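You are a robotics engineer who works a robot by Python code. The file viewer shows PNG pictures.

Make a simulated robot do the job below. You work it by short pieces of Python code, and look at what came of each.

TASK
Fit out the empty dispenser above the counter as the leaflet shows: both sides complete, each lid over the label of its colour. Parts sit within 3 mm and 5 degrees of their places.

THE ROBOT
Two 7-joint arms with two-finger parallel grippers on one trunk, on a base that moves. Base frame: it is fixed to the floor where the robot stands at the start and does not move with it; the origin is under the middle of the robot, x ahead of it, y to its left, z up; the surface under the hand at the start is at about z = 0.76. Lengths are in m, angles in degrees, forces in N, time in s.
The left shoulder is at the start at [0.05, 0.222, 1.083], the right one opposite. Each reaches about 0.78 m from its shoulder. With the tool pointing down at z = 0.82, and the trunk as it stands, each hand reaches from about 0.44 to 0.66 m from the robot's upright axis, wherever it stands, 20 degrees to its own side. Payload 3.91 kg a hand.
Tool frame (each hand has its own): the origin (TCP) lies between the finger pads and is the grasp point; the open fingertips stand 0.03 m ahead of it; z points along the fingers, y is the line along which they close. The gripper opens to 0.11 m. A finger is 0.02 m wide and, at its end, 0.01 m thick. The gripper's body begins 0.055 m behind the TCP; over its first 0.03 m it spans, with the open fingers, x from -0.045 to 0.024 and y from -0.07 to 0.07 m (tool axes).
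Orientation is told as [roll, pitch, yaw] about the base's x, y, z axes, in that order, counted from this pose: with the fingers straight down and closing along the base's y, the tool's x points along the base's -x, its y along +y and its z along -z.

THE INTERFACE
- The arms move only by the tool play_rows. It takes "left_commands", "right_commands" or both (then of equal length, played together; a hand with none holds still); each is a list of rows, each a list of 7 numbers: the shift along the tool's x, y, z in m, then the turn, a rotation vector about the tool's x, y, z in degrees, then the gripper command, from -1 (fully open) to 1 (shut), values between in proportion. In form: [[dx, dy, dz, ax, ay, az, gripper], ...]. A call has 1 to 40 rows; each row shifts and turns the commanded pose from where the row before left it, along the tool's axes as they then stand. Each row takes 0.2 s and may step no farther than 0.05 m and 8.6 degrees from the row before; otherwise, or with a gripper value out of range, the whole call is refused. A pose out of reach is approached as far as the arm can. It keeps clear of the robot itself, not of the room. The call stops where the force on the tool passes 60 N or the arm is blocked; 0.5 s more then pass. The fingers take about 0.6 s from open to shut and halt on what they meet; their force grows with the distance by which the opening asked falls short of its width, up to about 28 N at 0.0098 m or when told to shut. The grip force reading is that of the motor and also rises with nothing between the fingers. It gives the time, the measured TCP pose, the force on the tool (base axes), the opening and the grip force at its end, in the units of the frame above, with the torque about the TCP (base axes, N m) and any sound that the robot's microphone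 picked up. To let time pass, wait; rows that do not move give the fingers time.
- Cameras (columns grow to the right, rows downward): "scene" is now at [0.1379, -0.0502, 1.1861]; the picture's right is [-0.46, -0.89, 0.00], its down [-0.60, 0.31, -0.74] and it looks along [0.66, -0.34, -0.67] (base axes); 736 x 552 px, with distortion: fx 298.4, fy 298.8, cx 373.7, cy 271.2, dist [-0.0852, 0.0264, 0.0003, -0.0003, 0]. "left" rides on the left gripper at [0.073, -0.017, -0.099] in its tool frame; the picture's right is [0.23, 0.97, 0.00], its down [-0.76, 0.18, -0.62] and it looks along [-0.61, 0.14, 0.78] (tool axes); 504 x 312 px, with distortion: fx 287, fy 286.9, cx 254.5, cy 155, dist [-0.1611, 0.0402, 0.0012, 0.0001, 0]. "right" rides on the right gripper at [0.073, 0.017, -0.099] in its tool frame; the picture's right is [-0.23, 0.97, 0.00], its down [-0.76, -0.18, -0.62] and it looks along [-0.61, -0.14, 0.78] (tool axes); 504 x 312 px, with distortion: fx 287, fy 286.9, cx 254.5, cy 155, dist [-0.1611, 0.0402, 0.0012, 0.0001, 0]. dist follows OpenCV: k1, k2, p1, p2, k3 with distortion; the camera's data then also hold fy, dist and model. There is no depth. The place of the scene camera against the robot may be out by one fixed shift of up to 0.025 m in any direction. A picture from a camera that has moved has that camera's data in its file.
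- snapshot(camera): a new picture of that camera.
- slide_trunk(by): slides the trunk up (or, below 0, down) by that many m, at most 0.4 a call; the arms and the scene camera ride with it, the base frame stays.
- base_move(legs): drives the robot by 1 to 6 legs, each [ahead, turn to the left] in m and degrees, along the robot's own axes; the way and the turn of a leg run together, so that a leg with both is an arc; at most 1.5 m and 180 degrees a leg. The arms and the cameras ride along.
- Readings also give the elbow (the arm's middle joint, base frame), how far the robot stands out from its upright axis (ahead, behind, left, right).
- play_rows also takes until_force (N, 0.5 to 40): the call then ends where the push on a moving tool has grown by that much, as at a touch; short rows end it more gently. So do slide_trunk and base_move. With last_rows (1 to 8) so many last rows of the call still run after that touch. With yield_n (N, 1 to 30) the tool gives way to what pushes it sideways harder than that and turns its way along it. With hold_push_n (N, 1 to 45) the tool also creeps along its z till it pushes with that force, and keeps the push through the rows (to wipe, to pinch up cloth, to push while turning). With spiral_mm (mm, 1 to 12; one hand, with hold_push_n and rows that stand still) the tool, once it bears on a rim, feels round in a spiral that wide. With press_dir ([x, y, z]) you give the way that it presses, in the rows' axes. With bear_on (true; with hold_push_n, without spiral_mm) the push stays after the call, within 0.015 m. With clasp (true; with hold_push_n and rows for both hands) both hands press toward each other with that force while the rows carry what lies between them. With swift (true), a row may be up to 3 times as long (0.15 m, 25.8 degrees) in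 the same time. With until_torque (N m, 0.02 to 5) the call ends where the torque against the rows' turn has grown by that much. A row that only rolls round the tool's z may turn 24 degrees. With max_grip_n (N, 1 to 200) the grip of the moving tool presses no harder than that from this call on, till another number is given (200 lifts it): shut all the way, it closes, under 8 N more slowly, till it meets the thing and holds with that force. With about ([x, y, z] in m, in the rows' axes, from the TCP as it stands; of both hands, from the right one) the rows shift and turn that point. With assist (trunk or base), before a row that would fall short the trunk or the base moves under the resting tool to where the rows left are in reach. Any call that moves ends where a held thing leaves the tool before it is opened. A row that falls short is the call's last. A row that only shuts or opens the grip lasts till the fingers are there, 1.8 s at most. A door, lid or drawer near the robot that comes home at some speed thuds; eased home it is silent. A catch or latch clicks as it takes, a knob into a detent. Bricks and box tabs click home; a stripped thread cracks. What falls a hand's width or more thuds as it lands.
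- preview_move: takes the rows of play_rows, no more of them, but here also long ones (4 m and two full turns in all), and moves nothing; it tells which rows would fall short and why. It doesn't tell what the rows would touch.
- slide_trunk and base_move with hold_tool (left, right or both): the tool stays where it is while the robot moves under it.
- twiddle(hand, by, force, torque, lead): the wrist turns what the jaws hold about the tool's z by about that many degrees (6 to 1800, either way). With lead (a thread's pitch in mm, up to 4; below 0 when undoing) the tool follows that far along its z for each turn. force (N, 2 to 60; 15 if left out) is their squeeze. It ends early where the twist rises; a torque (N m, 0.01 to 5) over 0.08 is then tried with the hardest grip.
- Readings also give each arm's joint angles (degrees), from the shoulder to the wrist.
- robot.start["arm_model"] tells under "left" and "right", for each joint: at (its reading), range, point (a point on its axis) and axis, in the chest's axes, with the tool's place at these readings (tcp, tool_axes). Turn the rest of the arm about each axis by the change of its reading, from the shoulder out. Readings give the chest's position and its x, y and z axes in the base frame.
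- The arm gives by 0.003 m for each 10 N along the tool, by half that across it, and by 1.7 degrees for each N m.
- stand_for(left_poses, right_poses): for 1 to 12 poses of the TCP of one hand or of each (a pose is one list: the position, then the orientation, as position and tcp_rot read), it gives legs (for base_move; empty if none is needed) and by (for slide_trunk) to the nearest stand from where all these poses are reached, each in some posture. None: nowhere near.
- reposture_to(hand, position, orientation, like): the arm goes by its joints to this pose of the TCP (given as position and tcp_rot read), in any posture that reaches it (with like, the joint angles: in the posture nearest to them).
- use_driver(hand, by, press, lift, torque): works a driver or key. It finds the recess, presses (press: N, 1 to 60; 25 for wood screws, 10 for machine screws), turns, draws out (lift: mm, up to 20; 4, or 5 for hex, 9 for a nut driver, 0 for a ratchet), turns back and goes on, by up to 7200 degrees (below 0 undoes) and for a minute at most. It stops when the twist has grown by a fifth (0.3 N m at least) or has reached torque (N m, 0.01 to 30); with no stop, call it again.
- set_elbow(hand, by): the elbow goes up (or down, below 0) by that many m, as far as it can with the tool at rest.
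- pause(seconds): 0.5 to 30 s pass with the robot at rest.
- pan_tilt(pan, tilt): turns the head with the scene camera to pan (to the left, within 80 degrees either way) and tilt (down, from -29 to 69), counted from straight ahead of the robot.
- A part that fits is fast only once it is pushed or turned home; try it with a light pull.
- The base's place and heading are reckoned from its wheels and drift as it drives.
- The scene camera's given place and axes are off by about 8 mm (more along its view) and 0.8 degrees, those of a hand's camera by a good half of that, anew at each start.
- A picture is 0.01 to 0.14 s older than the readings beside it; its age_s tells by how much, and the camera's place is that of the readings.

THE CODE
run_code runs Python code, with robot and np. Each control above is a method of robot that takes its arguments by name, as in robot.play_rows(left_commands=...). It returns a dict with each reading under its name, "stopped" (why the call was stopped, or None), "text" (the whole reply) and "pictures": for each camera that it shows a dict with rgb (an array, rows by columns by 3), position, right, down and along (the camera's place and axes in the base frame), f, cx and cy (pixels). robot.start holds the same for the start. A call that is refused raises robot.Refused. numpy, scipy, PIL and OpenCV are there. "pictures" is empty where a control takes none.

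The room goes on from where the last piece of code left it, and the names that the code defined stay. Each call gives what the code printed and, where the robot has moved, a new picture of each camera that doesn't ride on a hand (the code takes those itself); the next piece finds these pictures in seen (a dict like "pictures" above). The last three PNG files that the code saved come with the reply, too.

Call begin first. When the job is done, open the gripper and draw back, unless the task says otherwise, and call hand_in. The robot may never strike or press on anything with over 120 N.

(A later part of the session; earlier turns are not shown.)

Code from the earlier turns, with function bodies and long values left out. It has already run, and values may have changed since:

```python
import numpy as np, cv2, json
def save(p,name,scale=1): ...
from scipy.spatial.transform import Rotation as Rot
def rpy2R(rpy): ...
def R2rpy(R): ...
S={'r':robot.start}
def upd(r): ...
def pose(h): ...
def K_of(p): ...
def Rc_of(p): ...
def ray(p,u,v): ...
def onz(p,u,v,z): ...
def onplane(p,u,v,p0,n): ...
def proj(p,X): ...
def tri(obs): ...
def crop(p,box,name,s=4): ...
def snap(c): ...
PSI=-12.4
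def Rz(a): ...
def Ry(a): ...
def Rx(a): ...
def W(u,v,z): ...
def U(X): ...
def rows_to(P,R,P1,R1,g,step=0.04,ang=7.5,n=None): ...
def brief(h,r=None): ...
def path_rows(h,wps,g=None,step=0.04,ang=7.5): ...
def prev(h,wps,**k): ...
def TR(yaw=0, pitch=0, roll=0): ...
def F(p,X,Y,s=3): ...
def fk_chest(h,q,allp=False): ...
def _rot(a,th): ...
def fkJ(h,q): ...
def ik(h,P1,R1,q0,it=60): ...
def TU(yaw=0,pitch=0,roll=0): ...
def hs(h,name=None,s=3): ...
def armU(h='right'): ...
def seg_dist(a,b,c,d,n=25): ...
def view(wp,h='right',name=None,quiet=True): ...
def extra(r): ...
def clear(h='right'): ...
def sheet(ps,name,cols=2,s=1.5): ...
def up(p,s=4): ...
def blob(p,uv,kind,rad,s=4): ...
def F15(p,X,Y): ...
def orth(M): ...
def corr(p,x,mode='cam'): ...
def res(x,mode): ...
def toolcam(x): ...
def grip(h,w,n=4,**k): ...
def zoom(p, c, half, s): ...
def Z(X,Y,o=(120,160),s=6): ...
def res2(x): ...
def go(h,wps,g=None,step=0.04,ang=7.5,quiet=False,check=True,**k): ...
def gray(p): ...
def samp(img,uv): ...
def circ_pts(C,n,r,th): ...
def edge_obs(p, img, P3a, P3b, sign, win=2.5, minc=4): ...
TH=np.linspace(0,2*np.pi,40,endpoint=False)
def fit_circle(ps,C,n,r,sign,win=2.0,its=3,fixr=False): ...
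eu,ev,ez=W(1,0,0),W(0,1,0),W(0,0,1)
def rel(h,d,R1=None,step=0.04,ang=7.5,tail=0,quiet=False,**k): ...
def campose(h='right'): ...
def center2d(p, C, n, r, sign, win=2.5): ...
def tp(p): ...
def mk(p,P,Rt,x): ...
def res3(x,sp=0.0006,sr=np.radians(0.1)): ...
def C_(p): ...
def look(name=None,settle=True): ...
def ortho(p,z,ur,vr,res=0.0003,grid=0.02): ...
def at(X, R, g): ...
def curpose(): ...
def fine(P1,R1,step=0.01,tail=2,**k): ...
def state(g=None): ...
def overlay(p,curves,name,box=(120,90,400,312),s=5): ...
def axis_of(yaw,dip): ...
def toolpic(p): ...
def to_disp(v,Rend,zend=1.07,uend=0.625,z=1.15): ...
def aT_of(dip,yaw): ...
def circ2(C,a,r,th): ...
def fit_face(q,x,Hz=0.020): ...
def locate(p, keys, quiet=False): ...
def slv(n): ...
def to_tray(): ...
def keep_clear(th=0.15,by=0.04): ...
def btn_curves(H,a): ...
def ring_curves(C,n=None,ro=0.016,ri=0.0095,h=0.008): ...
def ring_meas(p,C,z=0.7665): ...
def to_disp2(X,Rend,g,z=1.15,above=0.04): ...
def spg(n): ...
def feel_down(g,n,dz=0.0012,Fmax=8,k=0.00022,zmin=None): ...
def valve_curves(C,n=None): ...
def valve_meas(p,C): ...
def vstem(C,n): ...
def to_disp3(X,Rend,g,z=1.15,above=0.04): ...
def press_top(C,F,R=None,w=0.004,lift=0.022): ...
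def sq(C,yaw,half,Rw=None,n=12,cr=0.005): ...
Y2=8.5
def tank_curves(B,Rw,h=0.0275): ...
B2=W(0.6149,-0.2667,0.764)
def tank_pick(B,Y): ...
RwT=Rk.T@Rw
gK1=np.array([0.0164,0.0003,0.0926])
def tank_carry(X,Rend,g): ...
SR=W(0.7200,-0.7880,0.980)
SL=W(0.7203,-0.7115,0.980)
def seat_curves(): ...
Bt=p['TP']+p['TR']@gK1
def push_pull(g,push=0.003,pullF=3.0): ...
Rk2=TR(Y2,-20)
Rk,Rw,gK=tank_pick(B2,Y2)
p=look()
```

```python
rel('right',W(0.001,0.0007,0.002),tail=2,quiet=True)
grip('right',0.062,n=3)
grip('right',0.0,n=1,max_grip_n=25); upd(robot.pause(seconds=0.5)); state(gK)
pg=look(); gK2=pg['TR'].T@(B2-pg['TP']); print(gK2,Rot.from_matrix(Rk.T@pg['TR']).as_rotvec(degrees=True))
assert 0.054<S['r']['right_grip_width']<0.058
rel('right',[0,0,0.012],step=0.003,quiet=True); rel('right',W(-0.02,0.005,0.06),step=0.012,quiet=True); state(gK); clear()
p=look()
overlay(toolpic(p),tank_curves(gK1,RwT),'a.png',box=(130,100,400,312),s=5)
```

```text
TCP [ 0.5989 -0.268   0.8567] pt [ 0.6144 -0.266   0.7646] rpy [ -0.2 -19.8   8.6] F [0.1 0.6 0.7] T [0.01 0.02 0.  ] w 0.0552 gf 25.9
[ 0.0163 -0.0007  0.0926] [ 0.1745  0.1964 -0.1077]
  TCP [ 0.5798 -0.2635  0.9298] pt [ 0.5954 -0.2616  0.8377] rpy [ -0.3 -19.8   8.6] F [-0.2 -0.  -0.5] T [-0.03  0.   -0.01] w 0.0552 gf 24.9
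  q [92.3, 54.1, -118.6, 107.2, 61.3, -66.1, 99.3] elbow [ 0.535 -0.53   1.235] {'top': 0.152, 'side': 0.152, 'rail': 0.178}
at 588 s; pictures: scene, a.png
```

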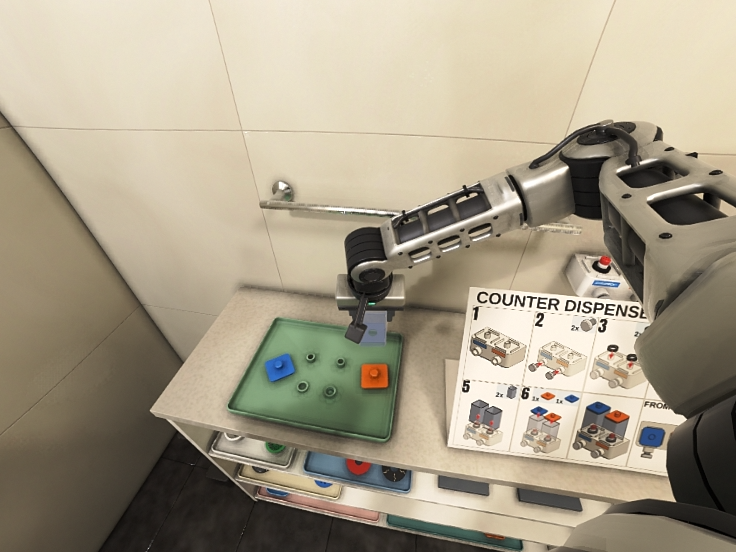

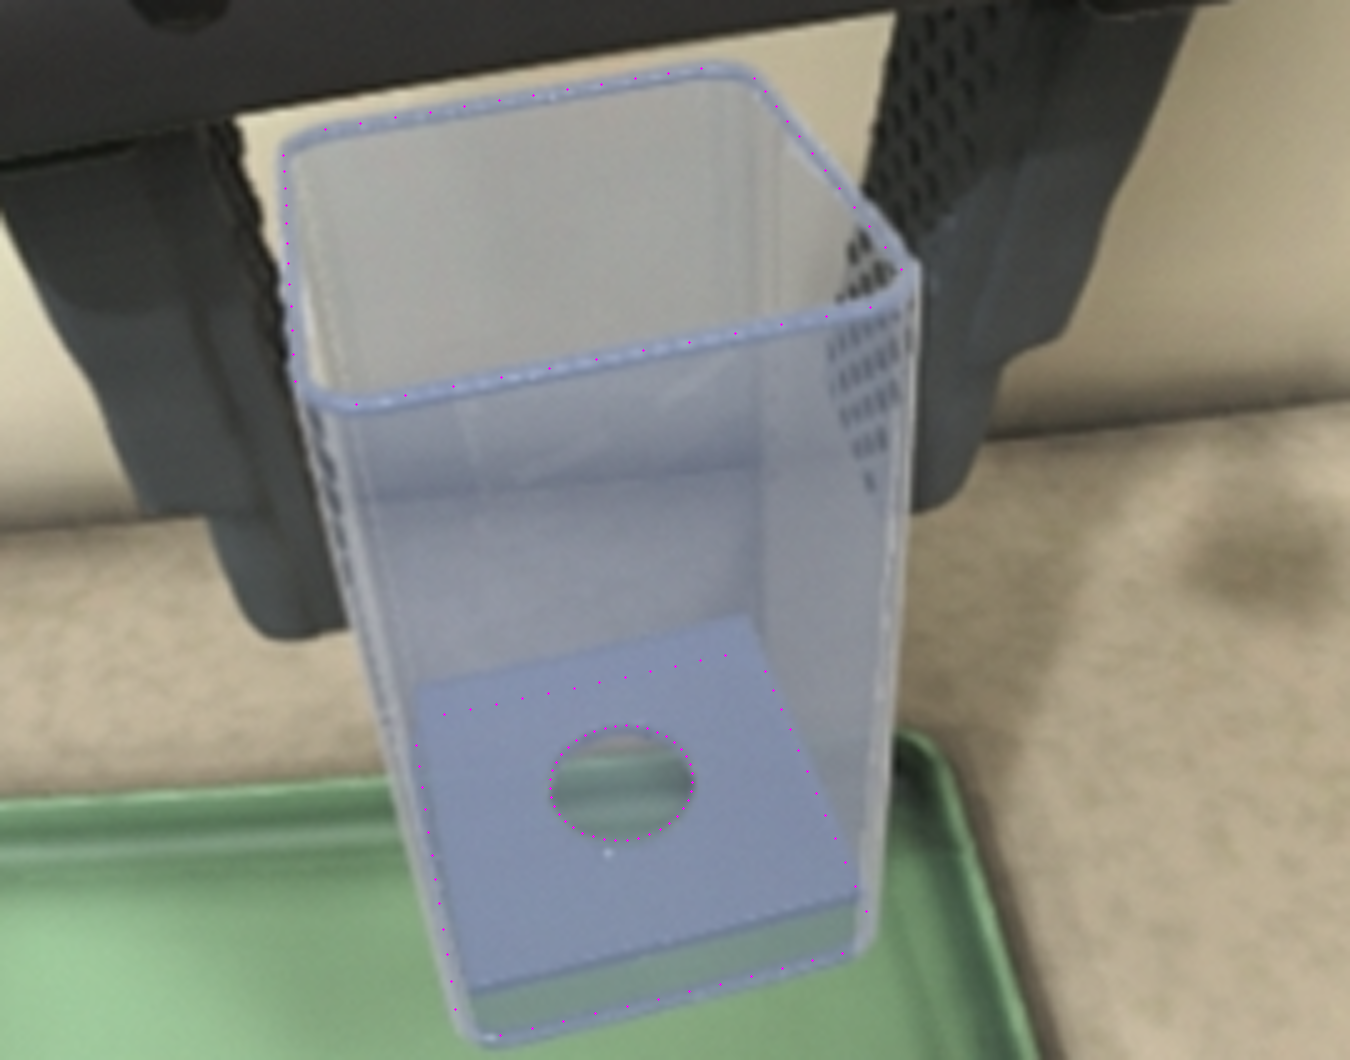

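```python
print(state(gK1))
```

```text
  TCP [ 0.5799 -0.2636  0.9298] pt [ 0.5958 -0.2614  0.8371] rpy [ -0.3 -19.9   8.6] F [ 0.4 -0.4 -0.2] T [0.01 0.   0.  ] w 0.0552 gf 25.6
None
at 588 s; pictures: none, as the robot has not moved
```

```python
gK2=np.array([0.0166,0.0003,0.0926])
Rd=TR(-0.2,-20,-0.1)
tank_carry(SL+ez*0.075,Rd,gK2); state(gK2)
p=look('a.png'); state(gK2)
overlay(p,seat_curves()+tank_curves(SR,Rz(PSI-0.2)),'b.png',box=(60,60,460,312),s=3)
```

```text
q [122.2, 67.3, -102.4, 109.0, 87.0, -100.4, 82.8] elbow [ 0.506 -0.608  1.309] {'top': 0.293, 'side': 0.325, 'rail': 0.302}
  q [99.7, 111.5, -78.6, 84.2, 78.5, -90.7, 14.8] elbow [ 0.371 -0.763  1.231] {'top': 0.264, 'side': 0.399, 'rail': 0.276}
  TCP [ 0.7046 -0.7115  1.1485] pt [ 0.7209 -0.7119  1.0559] rpy [ -0.4 -20.1  -0.1] F [-0.3 -0.6 -1. ] T [0.04 0.02 0.01] w 0.0552 gf 24.6
  TCP [ 0.7037 -0.7107  1.1493] pt [ 0.72   -0.711   1.0567] rpy [ -0.3 -20.1  -0.1] F [-0.3 -0.1  0.2] T [-0.02  0.02  0.04] w 0.0552 gf 25.4
at 594 s; pictures: scene, a.png, b.png
```

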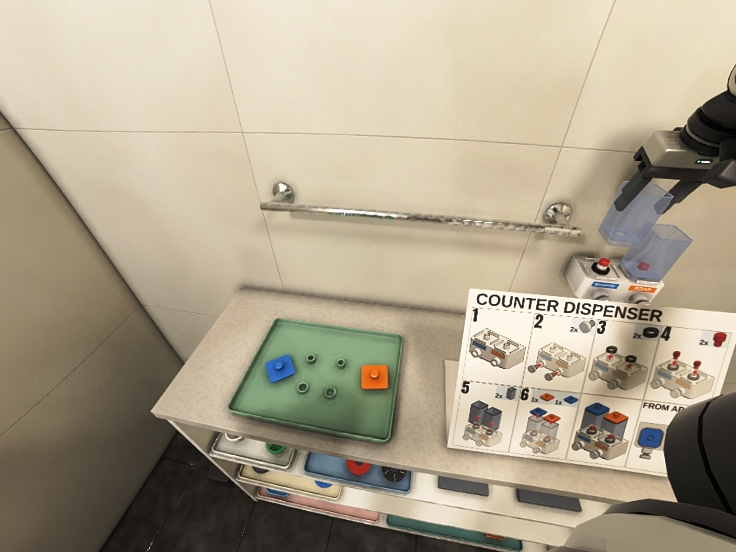

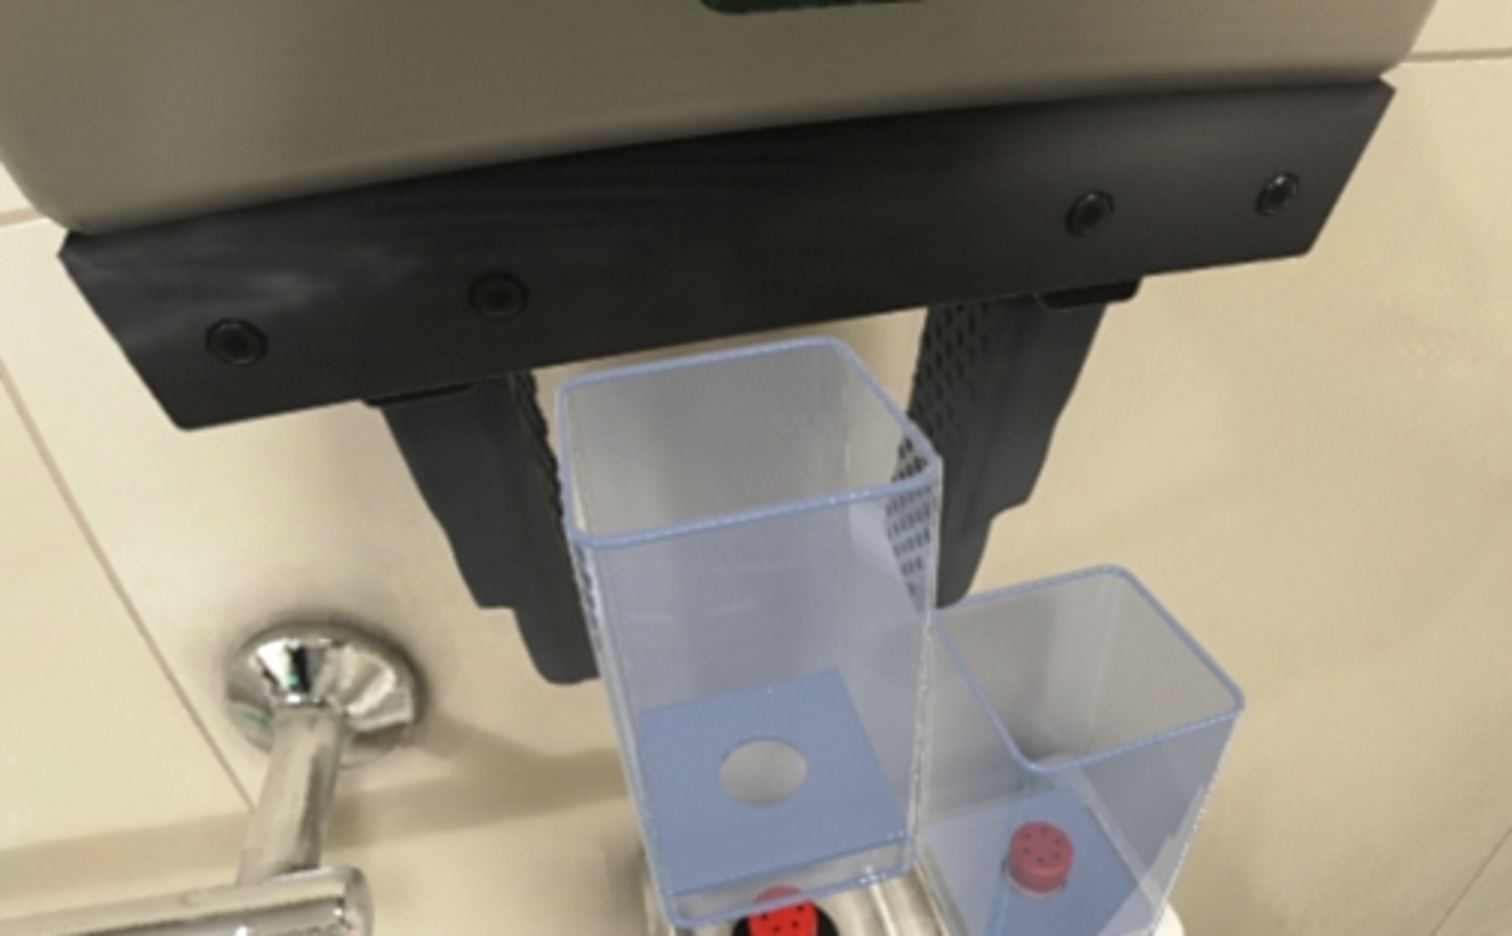

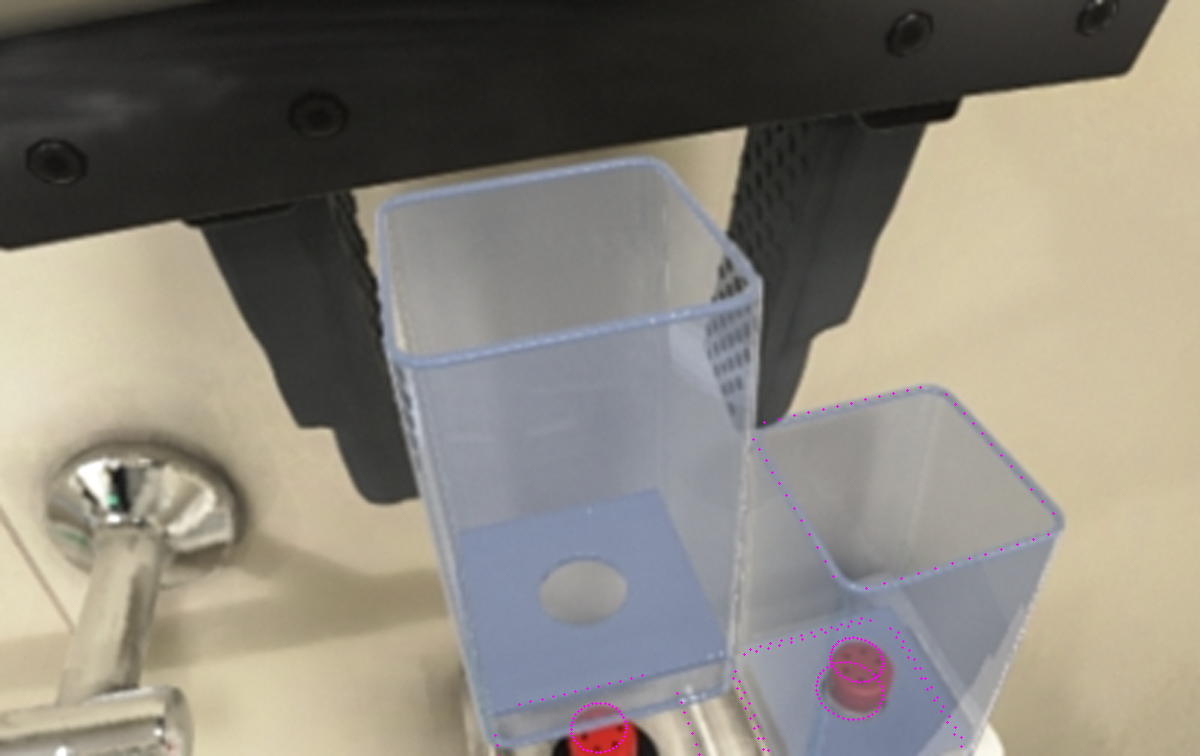

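```python
fine(at(SL+ez*0.040,Rd,gK2),Rd,step=0.004,tail=1,until_force=3); state(gK2)
fine(at(SL+ez*0.032,Rd,gK2),Rd,step=0.003,tail=1,until_force=3); state(gK2)
r=fine(at(SL+ez*0.022,Rd,gK2),Rd,step=0.003,tail=0,until_force=3); state(gK2)
p=look('a.png'); state(gK2)
B=p['TP']+p['TR']@gK2
overlay(p,seat_curves()+tank_curves(B,Rz(PSI-0.2)),'b.png',box=(150,190,380,312),s=6)
```

```text
TCP [ 0.7064 -0.7123  1.113 ] pt [ 0.7226 -0.7124  1.0203] rpy [ -0.2 -20.1  -0.2] F [-0.2  1.1 -0.8] T [-0.    0.02 -0.01] w 0.0552 gf 24.9
  TCP [ 0.7033 -0.7115  1.1036] pt [ 0.7194 -0.7106  1.0109] rpy [  0.4 -20.   -0.4] F [ 0.4 -0.1 -0.4] T [-0.03 -0.02  0.03] w 0.0552 gf 25.4
  TCP [ 0.7053 -0.7119  1.0958] pt [ 0.7215 -0.7118  1.0032] rpy [ -0.1 -20.1  -0.2] F [ 0.2  0.4 -1.2] T [0.02 0.04 0.01] w 0.0552 gf 25.4
  TCP [ 0.7052 -0.7119  1.0959] pt [ 0.7214 -0.7118  1.0032] rpy [ -0.1 -20.1  -0.2] F [ 0.3 -0.  -1.5] T [ 0.01 -0.01  0.01] w 0.0552 gf 25.3
at 599 s; pictures: scene, a.png, b.png
```

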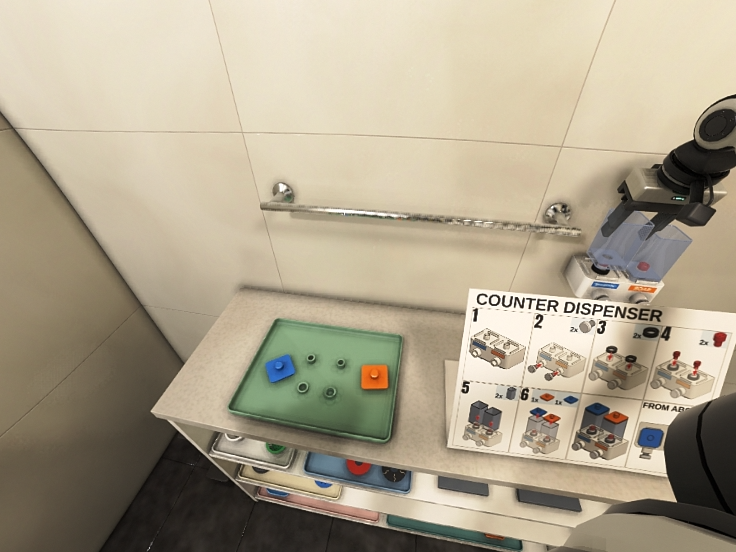

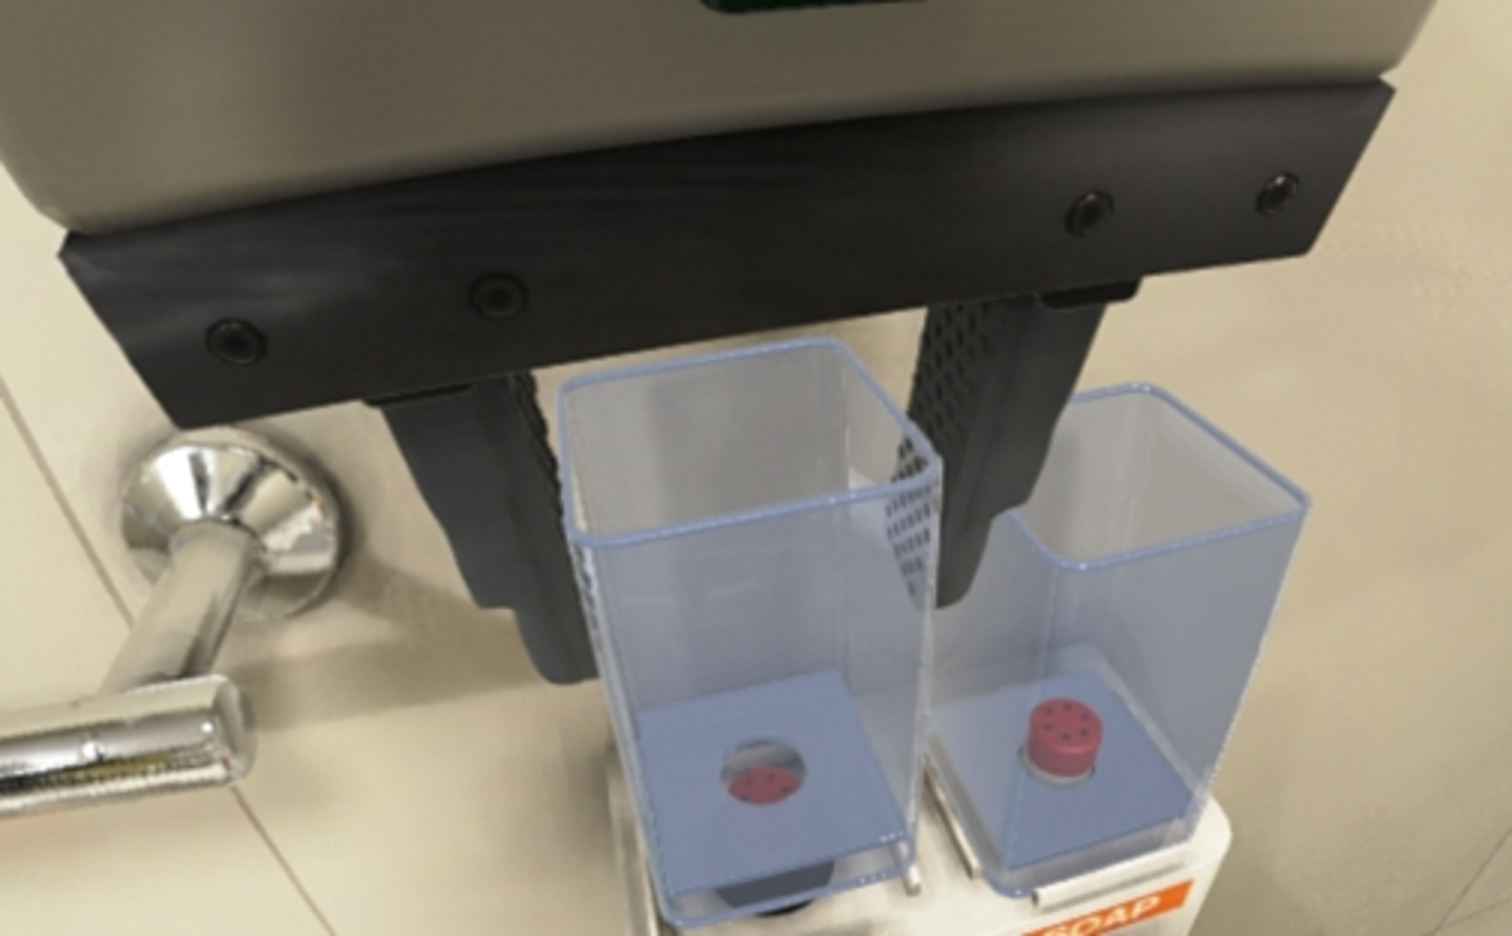

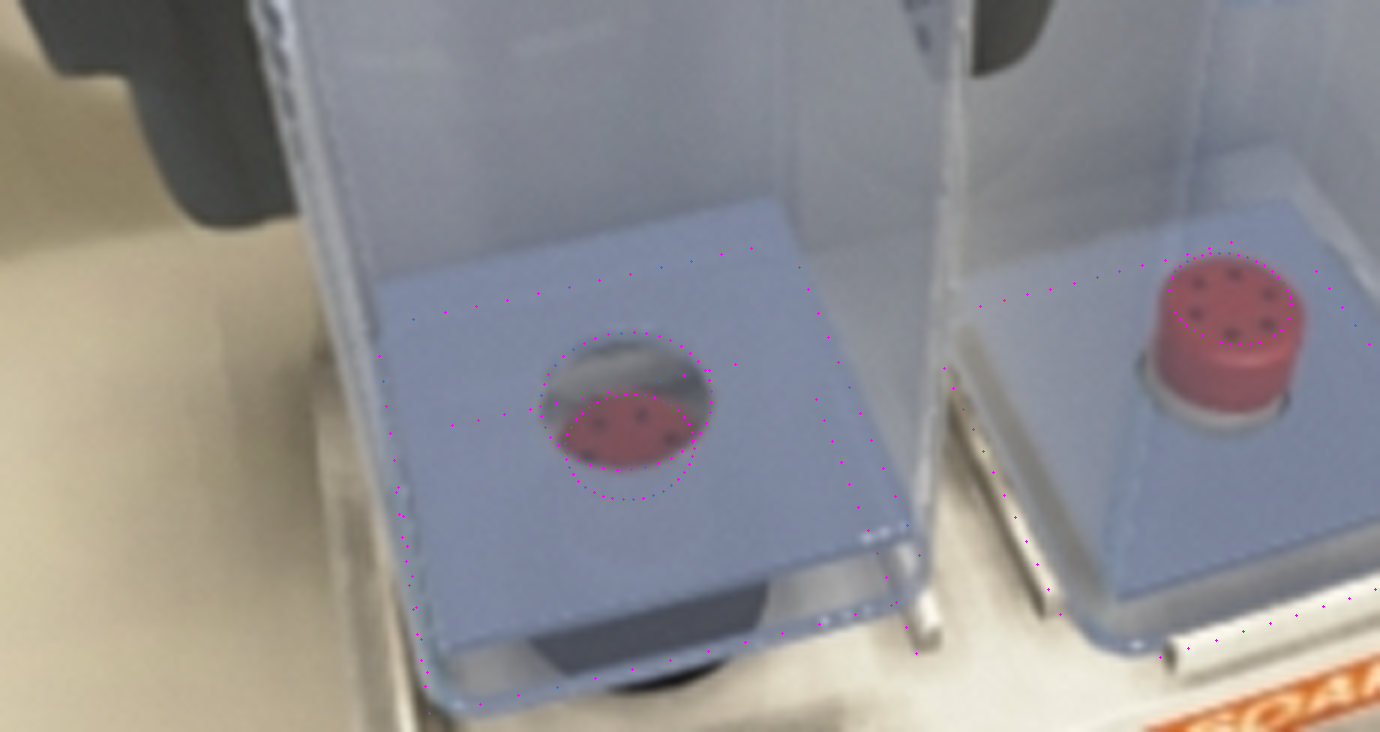

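```python
rel('right',W(-0.0006,0,-0.008),step=0.001,until_force=4,quiet=True); state(gK2)
p=look('a.png'); state(gK2)
print(toolpic(p)['position'])
r=rel('right',W(0,0,-0.019),step=0.001,until_force=4,quiet=True); state(gK2)
p=look('b.png'); state(gK2)
```

```text
TCP [ 0.7038 -0.7122  1.0871] pt [ 0.72   -0.7123  0.9944] rpy [ -0.2 -20.1  -0.2] F [-0.6 -0.1 -0.7] T [ 0.   -0.02 -0.01] w 0.0552 gf 24.9
  TCP [ 0.7037 -0.712   1.0871] pt [ 0.7199 -0.7121  0.9945] rpy [ -0.2 -20.1  -0.1] F [-0.2  0.5 -0.9] T [-0.01 -0.    0.  ] w 0.0552 gf 25.3
[ 0.0766  0.0175 -0.11  ]
['heard: snap', "stopped in row 19 (right hand): the force on the tool changed by as much as was asked; the commanded pose now lies on the row's line, as far along as the tool got"]
  TCP [ 0.7045 -0.7122  1.0725] pt [ 0.7205 -0.7123  0.9798] rpy [ -0.2 -20.   -0.1] F [ 0.   0.  -1.2] T [-0.01 -0.    0.02] w 0.0552 gf 25.0
  TCP [ 0.7045 -0.7123  1.0725] pt [ 0.7205 -0.7124  0.9798] rpy [ -0.2 -20.   -0.1] F [-1.6  0.5 -5.6] T [-0.03  0.    0.02] w 0.0552 gf 24.9
at 606 s; pictures: scene, a.png, b.png
```

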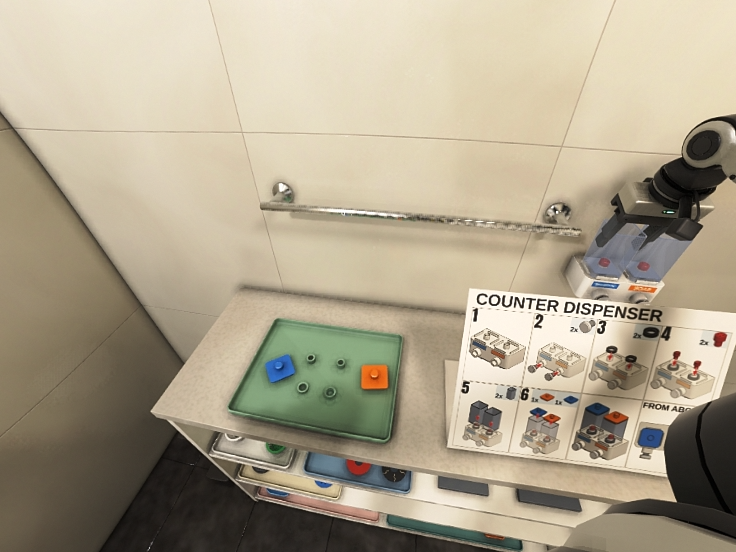

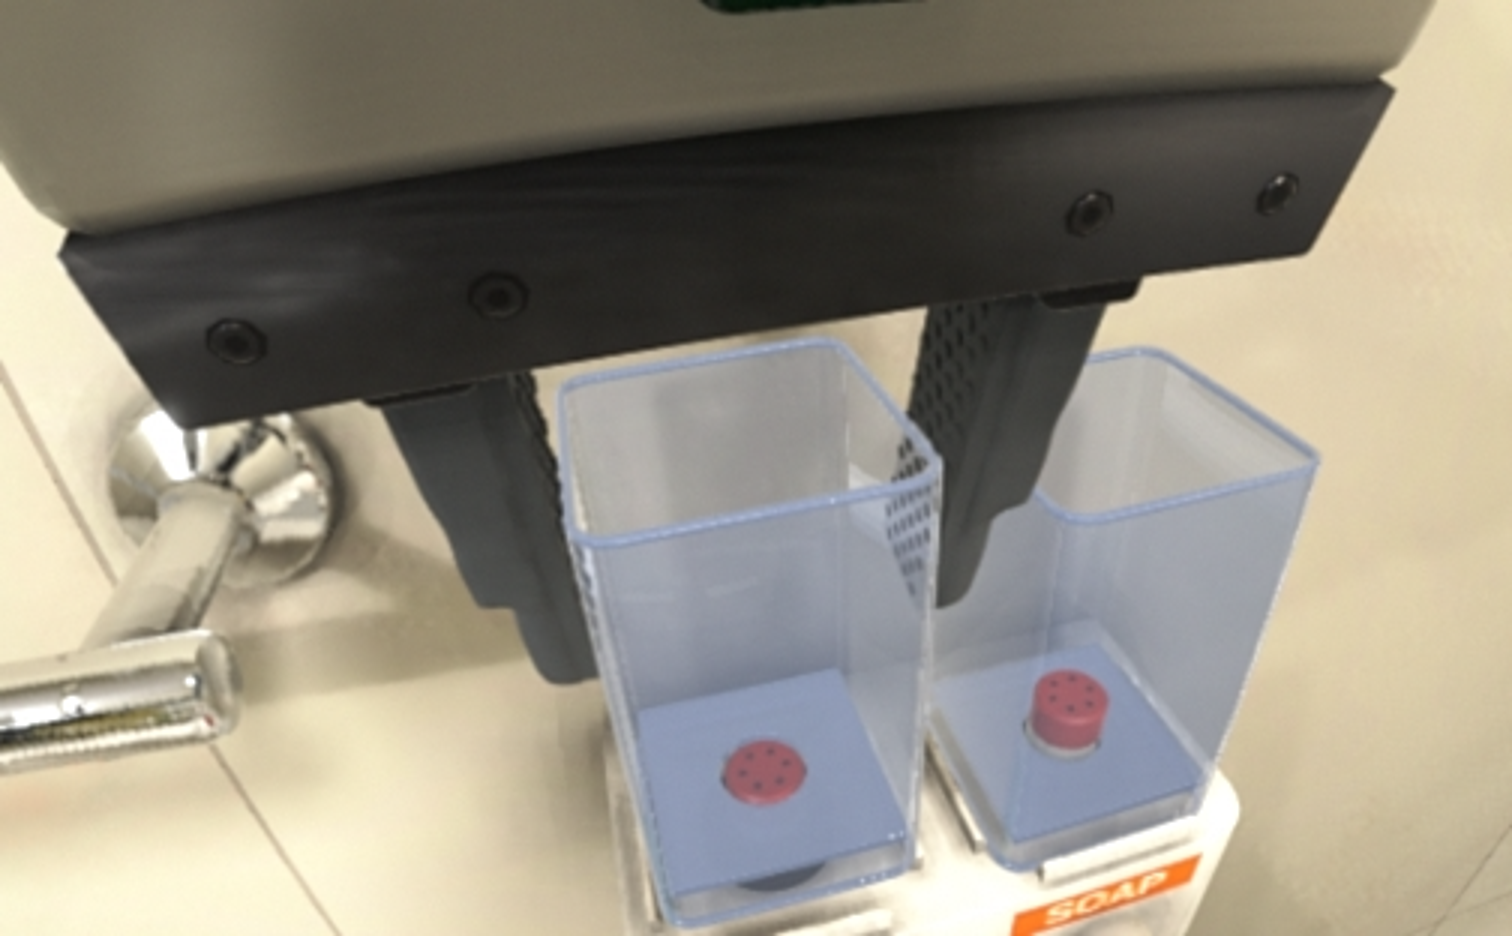

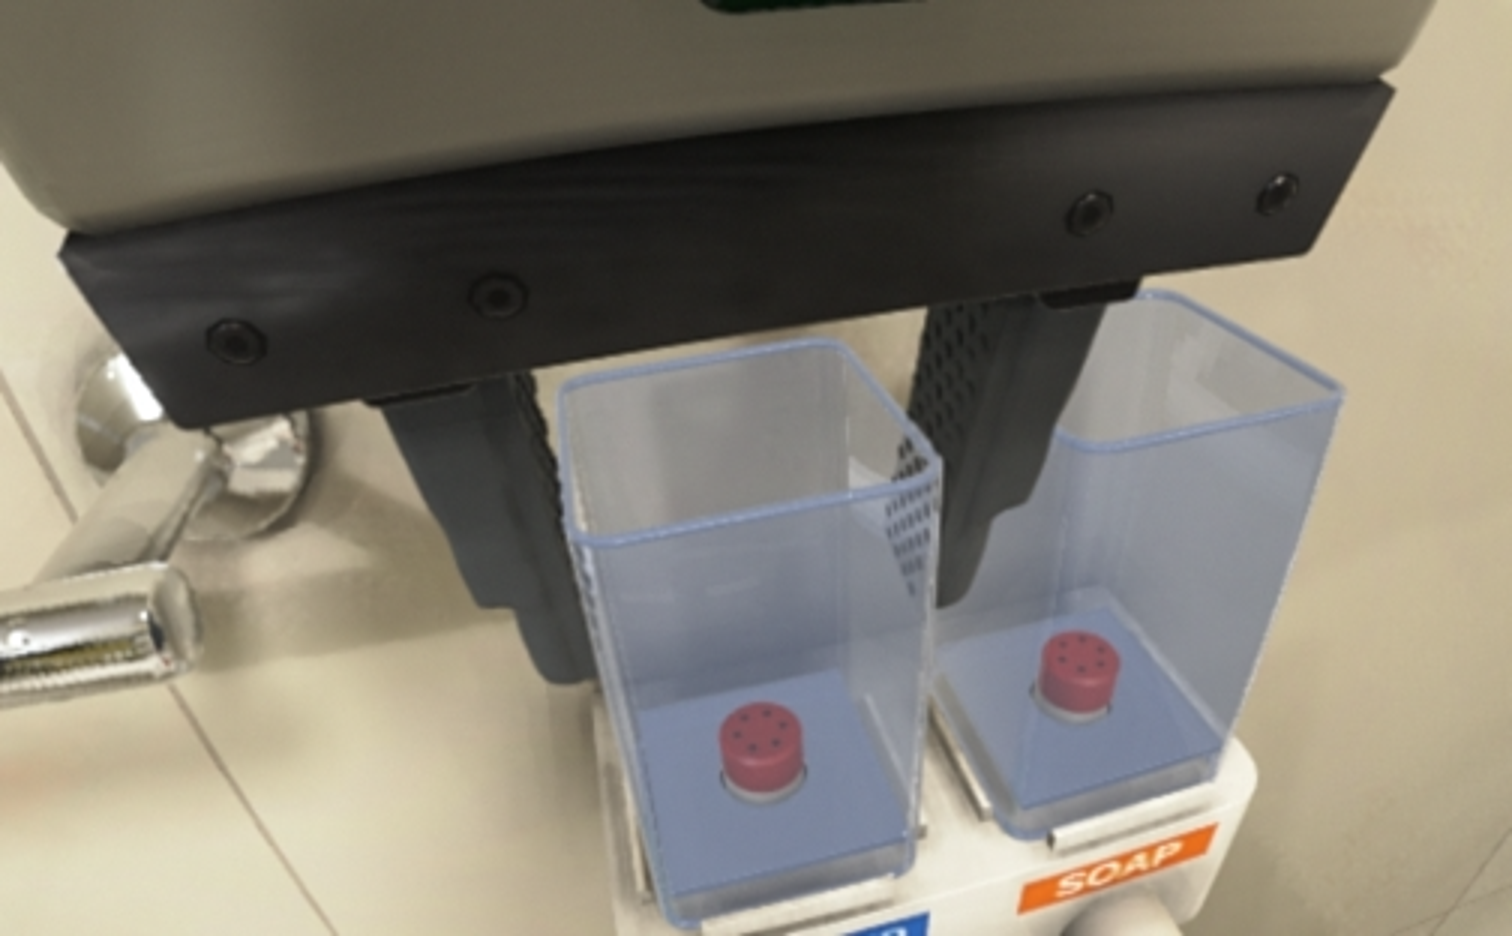

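```python
rel('right',[0,0,-0.002],step=0.001,tail=3,quiet=True); state(gK2)
rel('right',[0,0,-0.0015],step=0.001,tail=3,quiet=True); state(gK2)
rel('right',[0,0,0.0015],step=0.001,tail=3,quiet=True); state(gK2)
pT2=look(); state(gK2)
grip('right',0.0595,n=4); state(gK2)
rel('right',W(-0.004,0,0.05),step=0.005,until_force=4); state(gK2)
p=look('a.png')
```

```text
TCP [ 0.7045 -0.7122  1.0725] pt [ 0.7205 -0.7123  0.9798] rpy [ -0.2 -20.   -0.1] F [-2.9  2.6 -4.7] T [ 0.02  0.02 -0.01] w 0.0552 gf 25.7
  TCP [ 0.7044 -0.7122  1.0724] pt [ 0.7205 -0.7124  0.9797] rpy [ -0.2 -20.   -0.1] F [3.6 0.4 1.6] T [-0.08  0.1   0.05] w 0.0552 gf 25.2
  TCP [ 0.7044 -0.7122  1.0724] pt [ 0.7205 -0.7124  0.9797] rpy [ -0.2 -20.   -0.1] F [ 2.9  0.1 -0.2] T [-0.04  0.05  0.02] w 0.0552 gf 24.6
  TCP [ 0.7045 -0.7122  1.0724] pt [ 0.7206 -0.7123  0.9797] rpy [ -0.2 -20.   -0.1] F [2.  0.  0.2] T [-0.02  0.07  0.05] w 0.0552 gf 25.1
['heard: pop']
  TCP [ 0.7058 -0.7123  1.0715] pt [ 0.722  -0.7124  0.9788] rpy [ -0.2 -20.1  -0.2] F [ 0.5 -0.3  0.1] T [ 0.01 -0.01 -0.01] w 0.0595 gf 0.0
right t 614.8 U [ 0.6988 -0.7137  1.1204] rpy [-0.3, -20.0, -12.5] F [-0.6, 0.2, 0.2] T [0.0, 0.04, 0.02] w 0.0595 gf 0.1 stop None
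  TCP [ 0.6996 -0.7137  1.1207] pt [ 0.7157 -0.714   1.028 ] rpy [ -0.3 -20.   -0.1] F [-0.6  0.1  0.2] T [-0.01  0.04  0.02] w 0.0595 gf 0.1
at 615 s; pictures: scene, a.png
```

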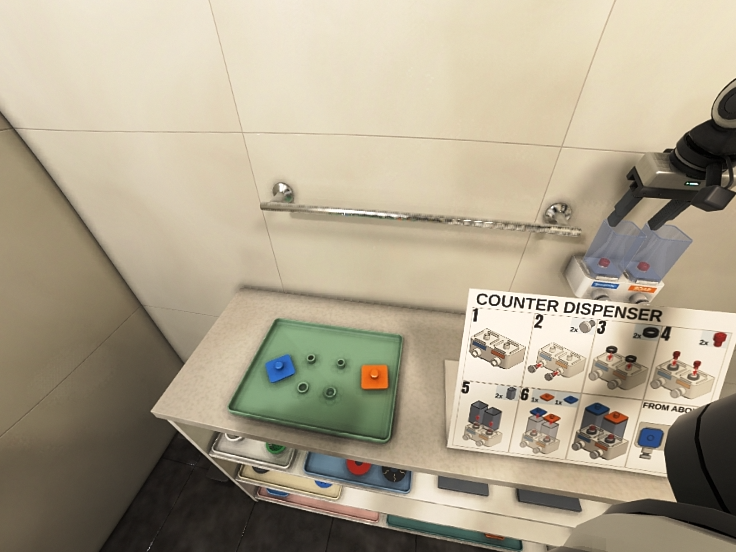

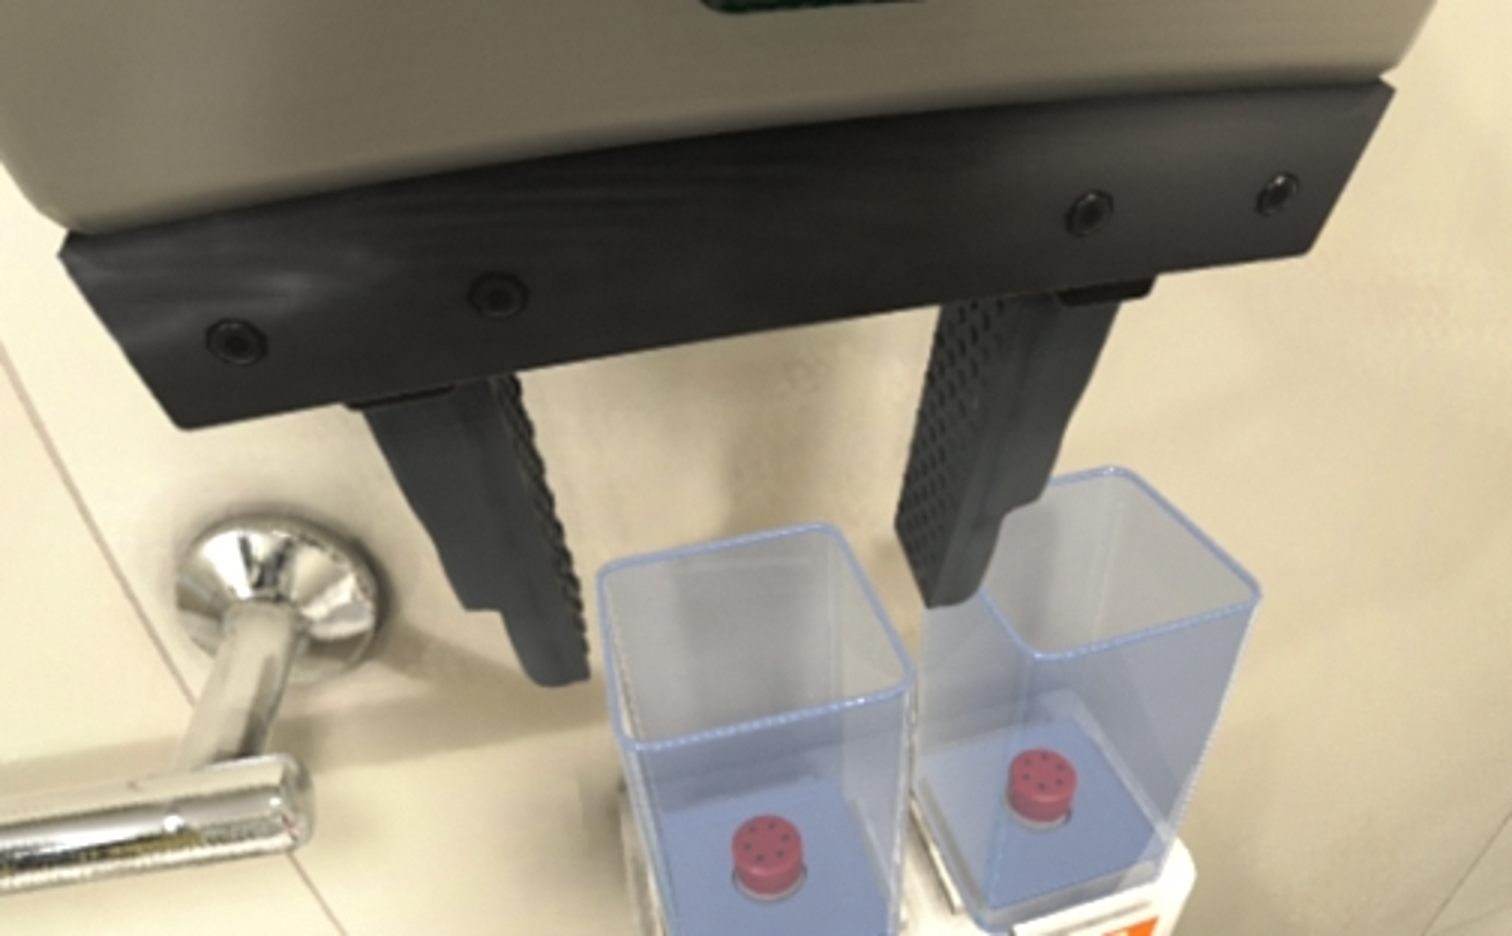

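```python
SL2=W(0.7205,-0.7123,0.980); SR2=W(0.7207,-0.7882,0.980)
Rw=Rz(PSI-0.2)
overlay(p,tank_curves(SL2,Rw)+tank_curves(SR2,Rw),'a.png',box=(180,140,440,312),s=5)
overlay(pT2,tank_curves(SL2,Rw)+tank_curves(SR2,Rw),'b.png',box=(160,80,470,312),s=4)
go('right',[(W(0.675,-0.75,1.135),TR(0,-15))]); clear()
p=look('c.png')
```

```text
right t 616.2 U [ 0.677  -0.7488  1.1358] rpy [0.3, -15.1, -12.6] F [0.1, 0.2, -0.1] T [0.01, 0.0, 0.0] w 0.0595 gf 0.1 stop None
  q [97.2, 115.7, -78.1, 81.7, 82.0, -92.7, 8.7] elbow [ 0.352 -0.773  1.234] {'top': 0.267, 'side': 0.405, 'rail': 0.288}
at 617 s; pictures: scene, a.png, b.png, c.png
```

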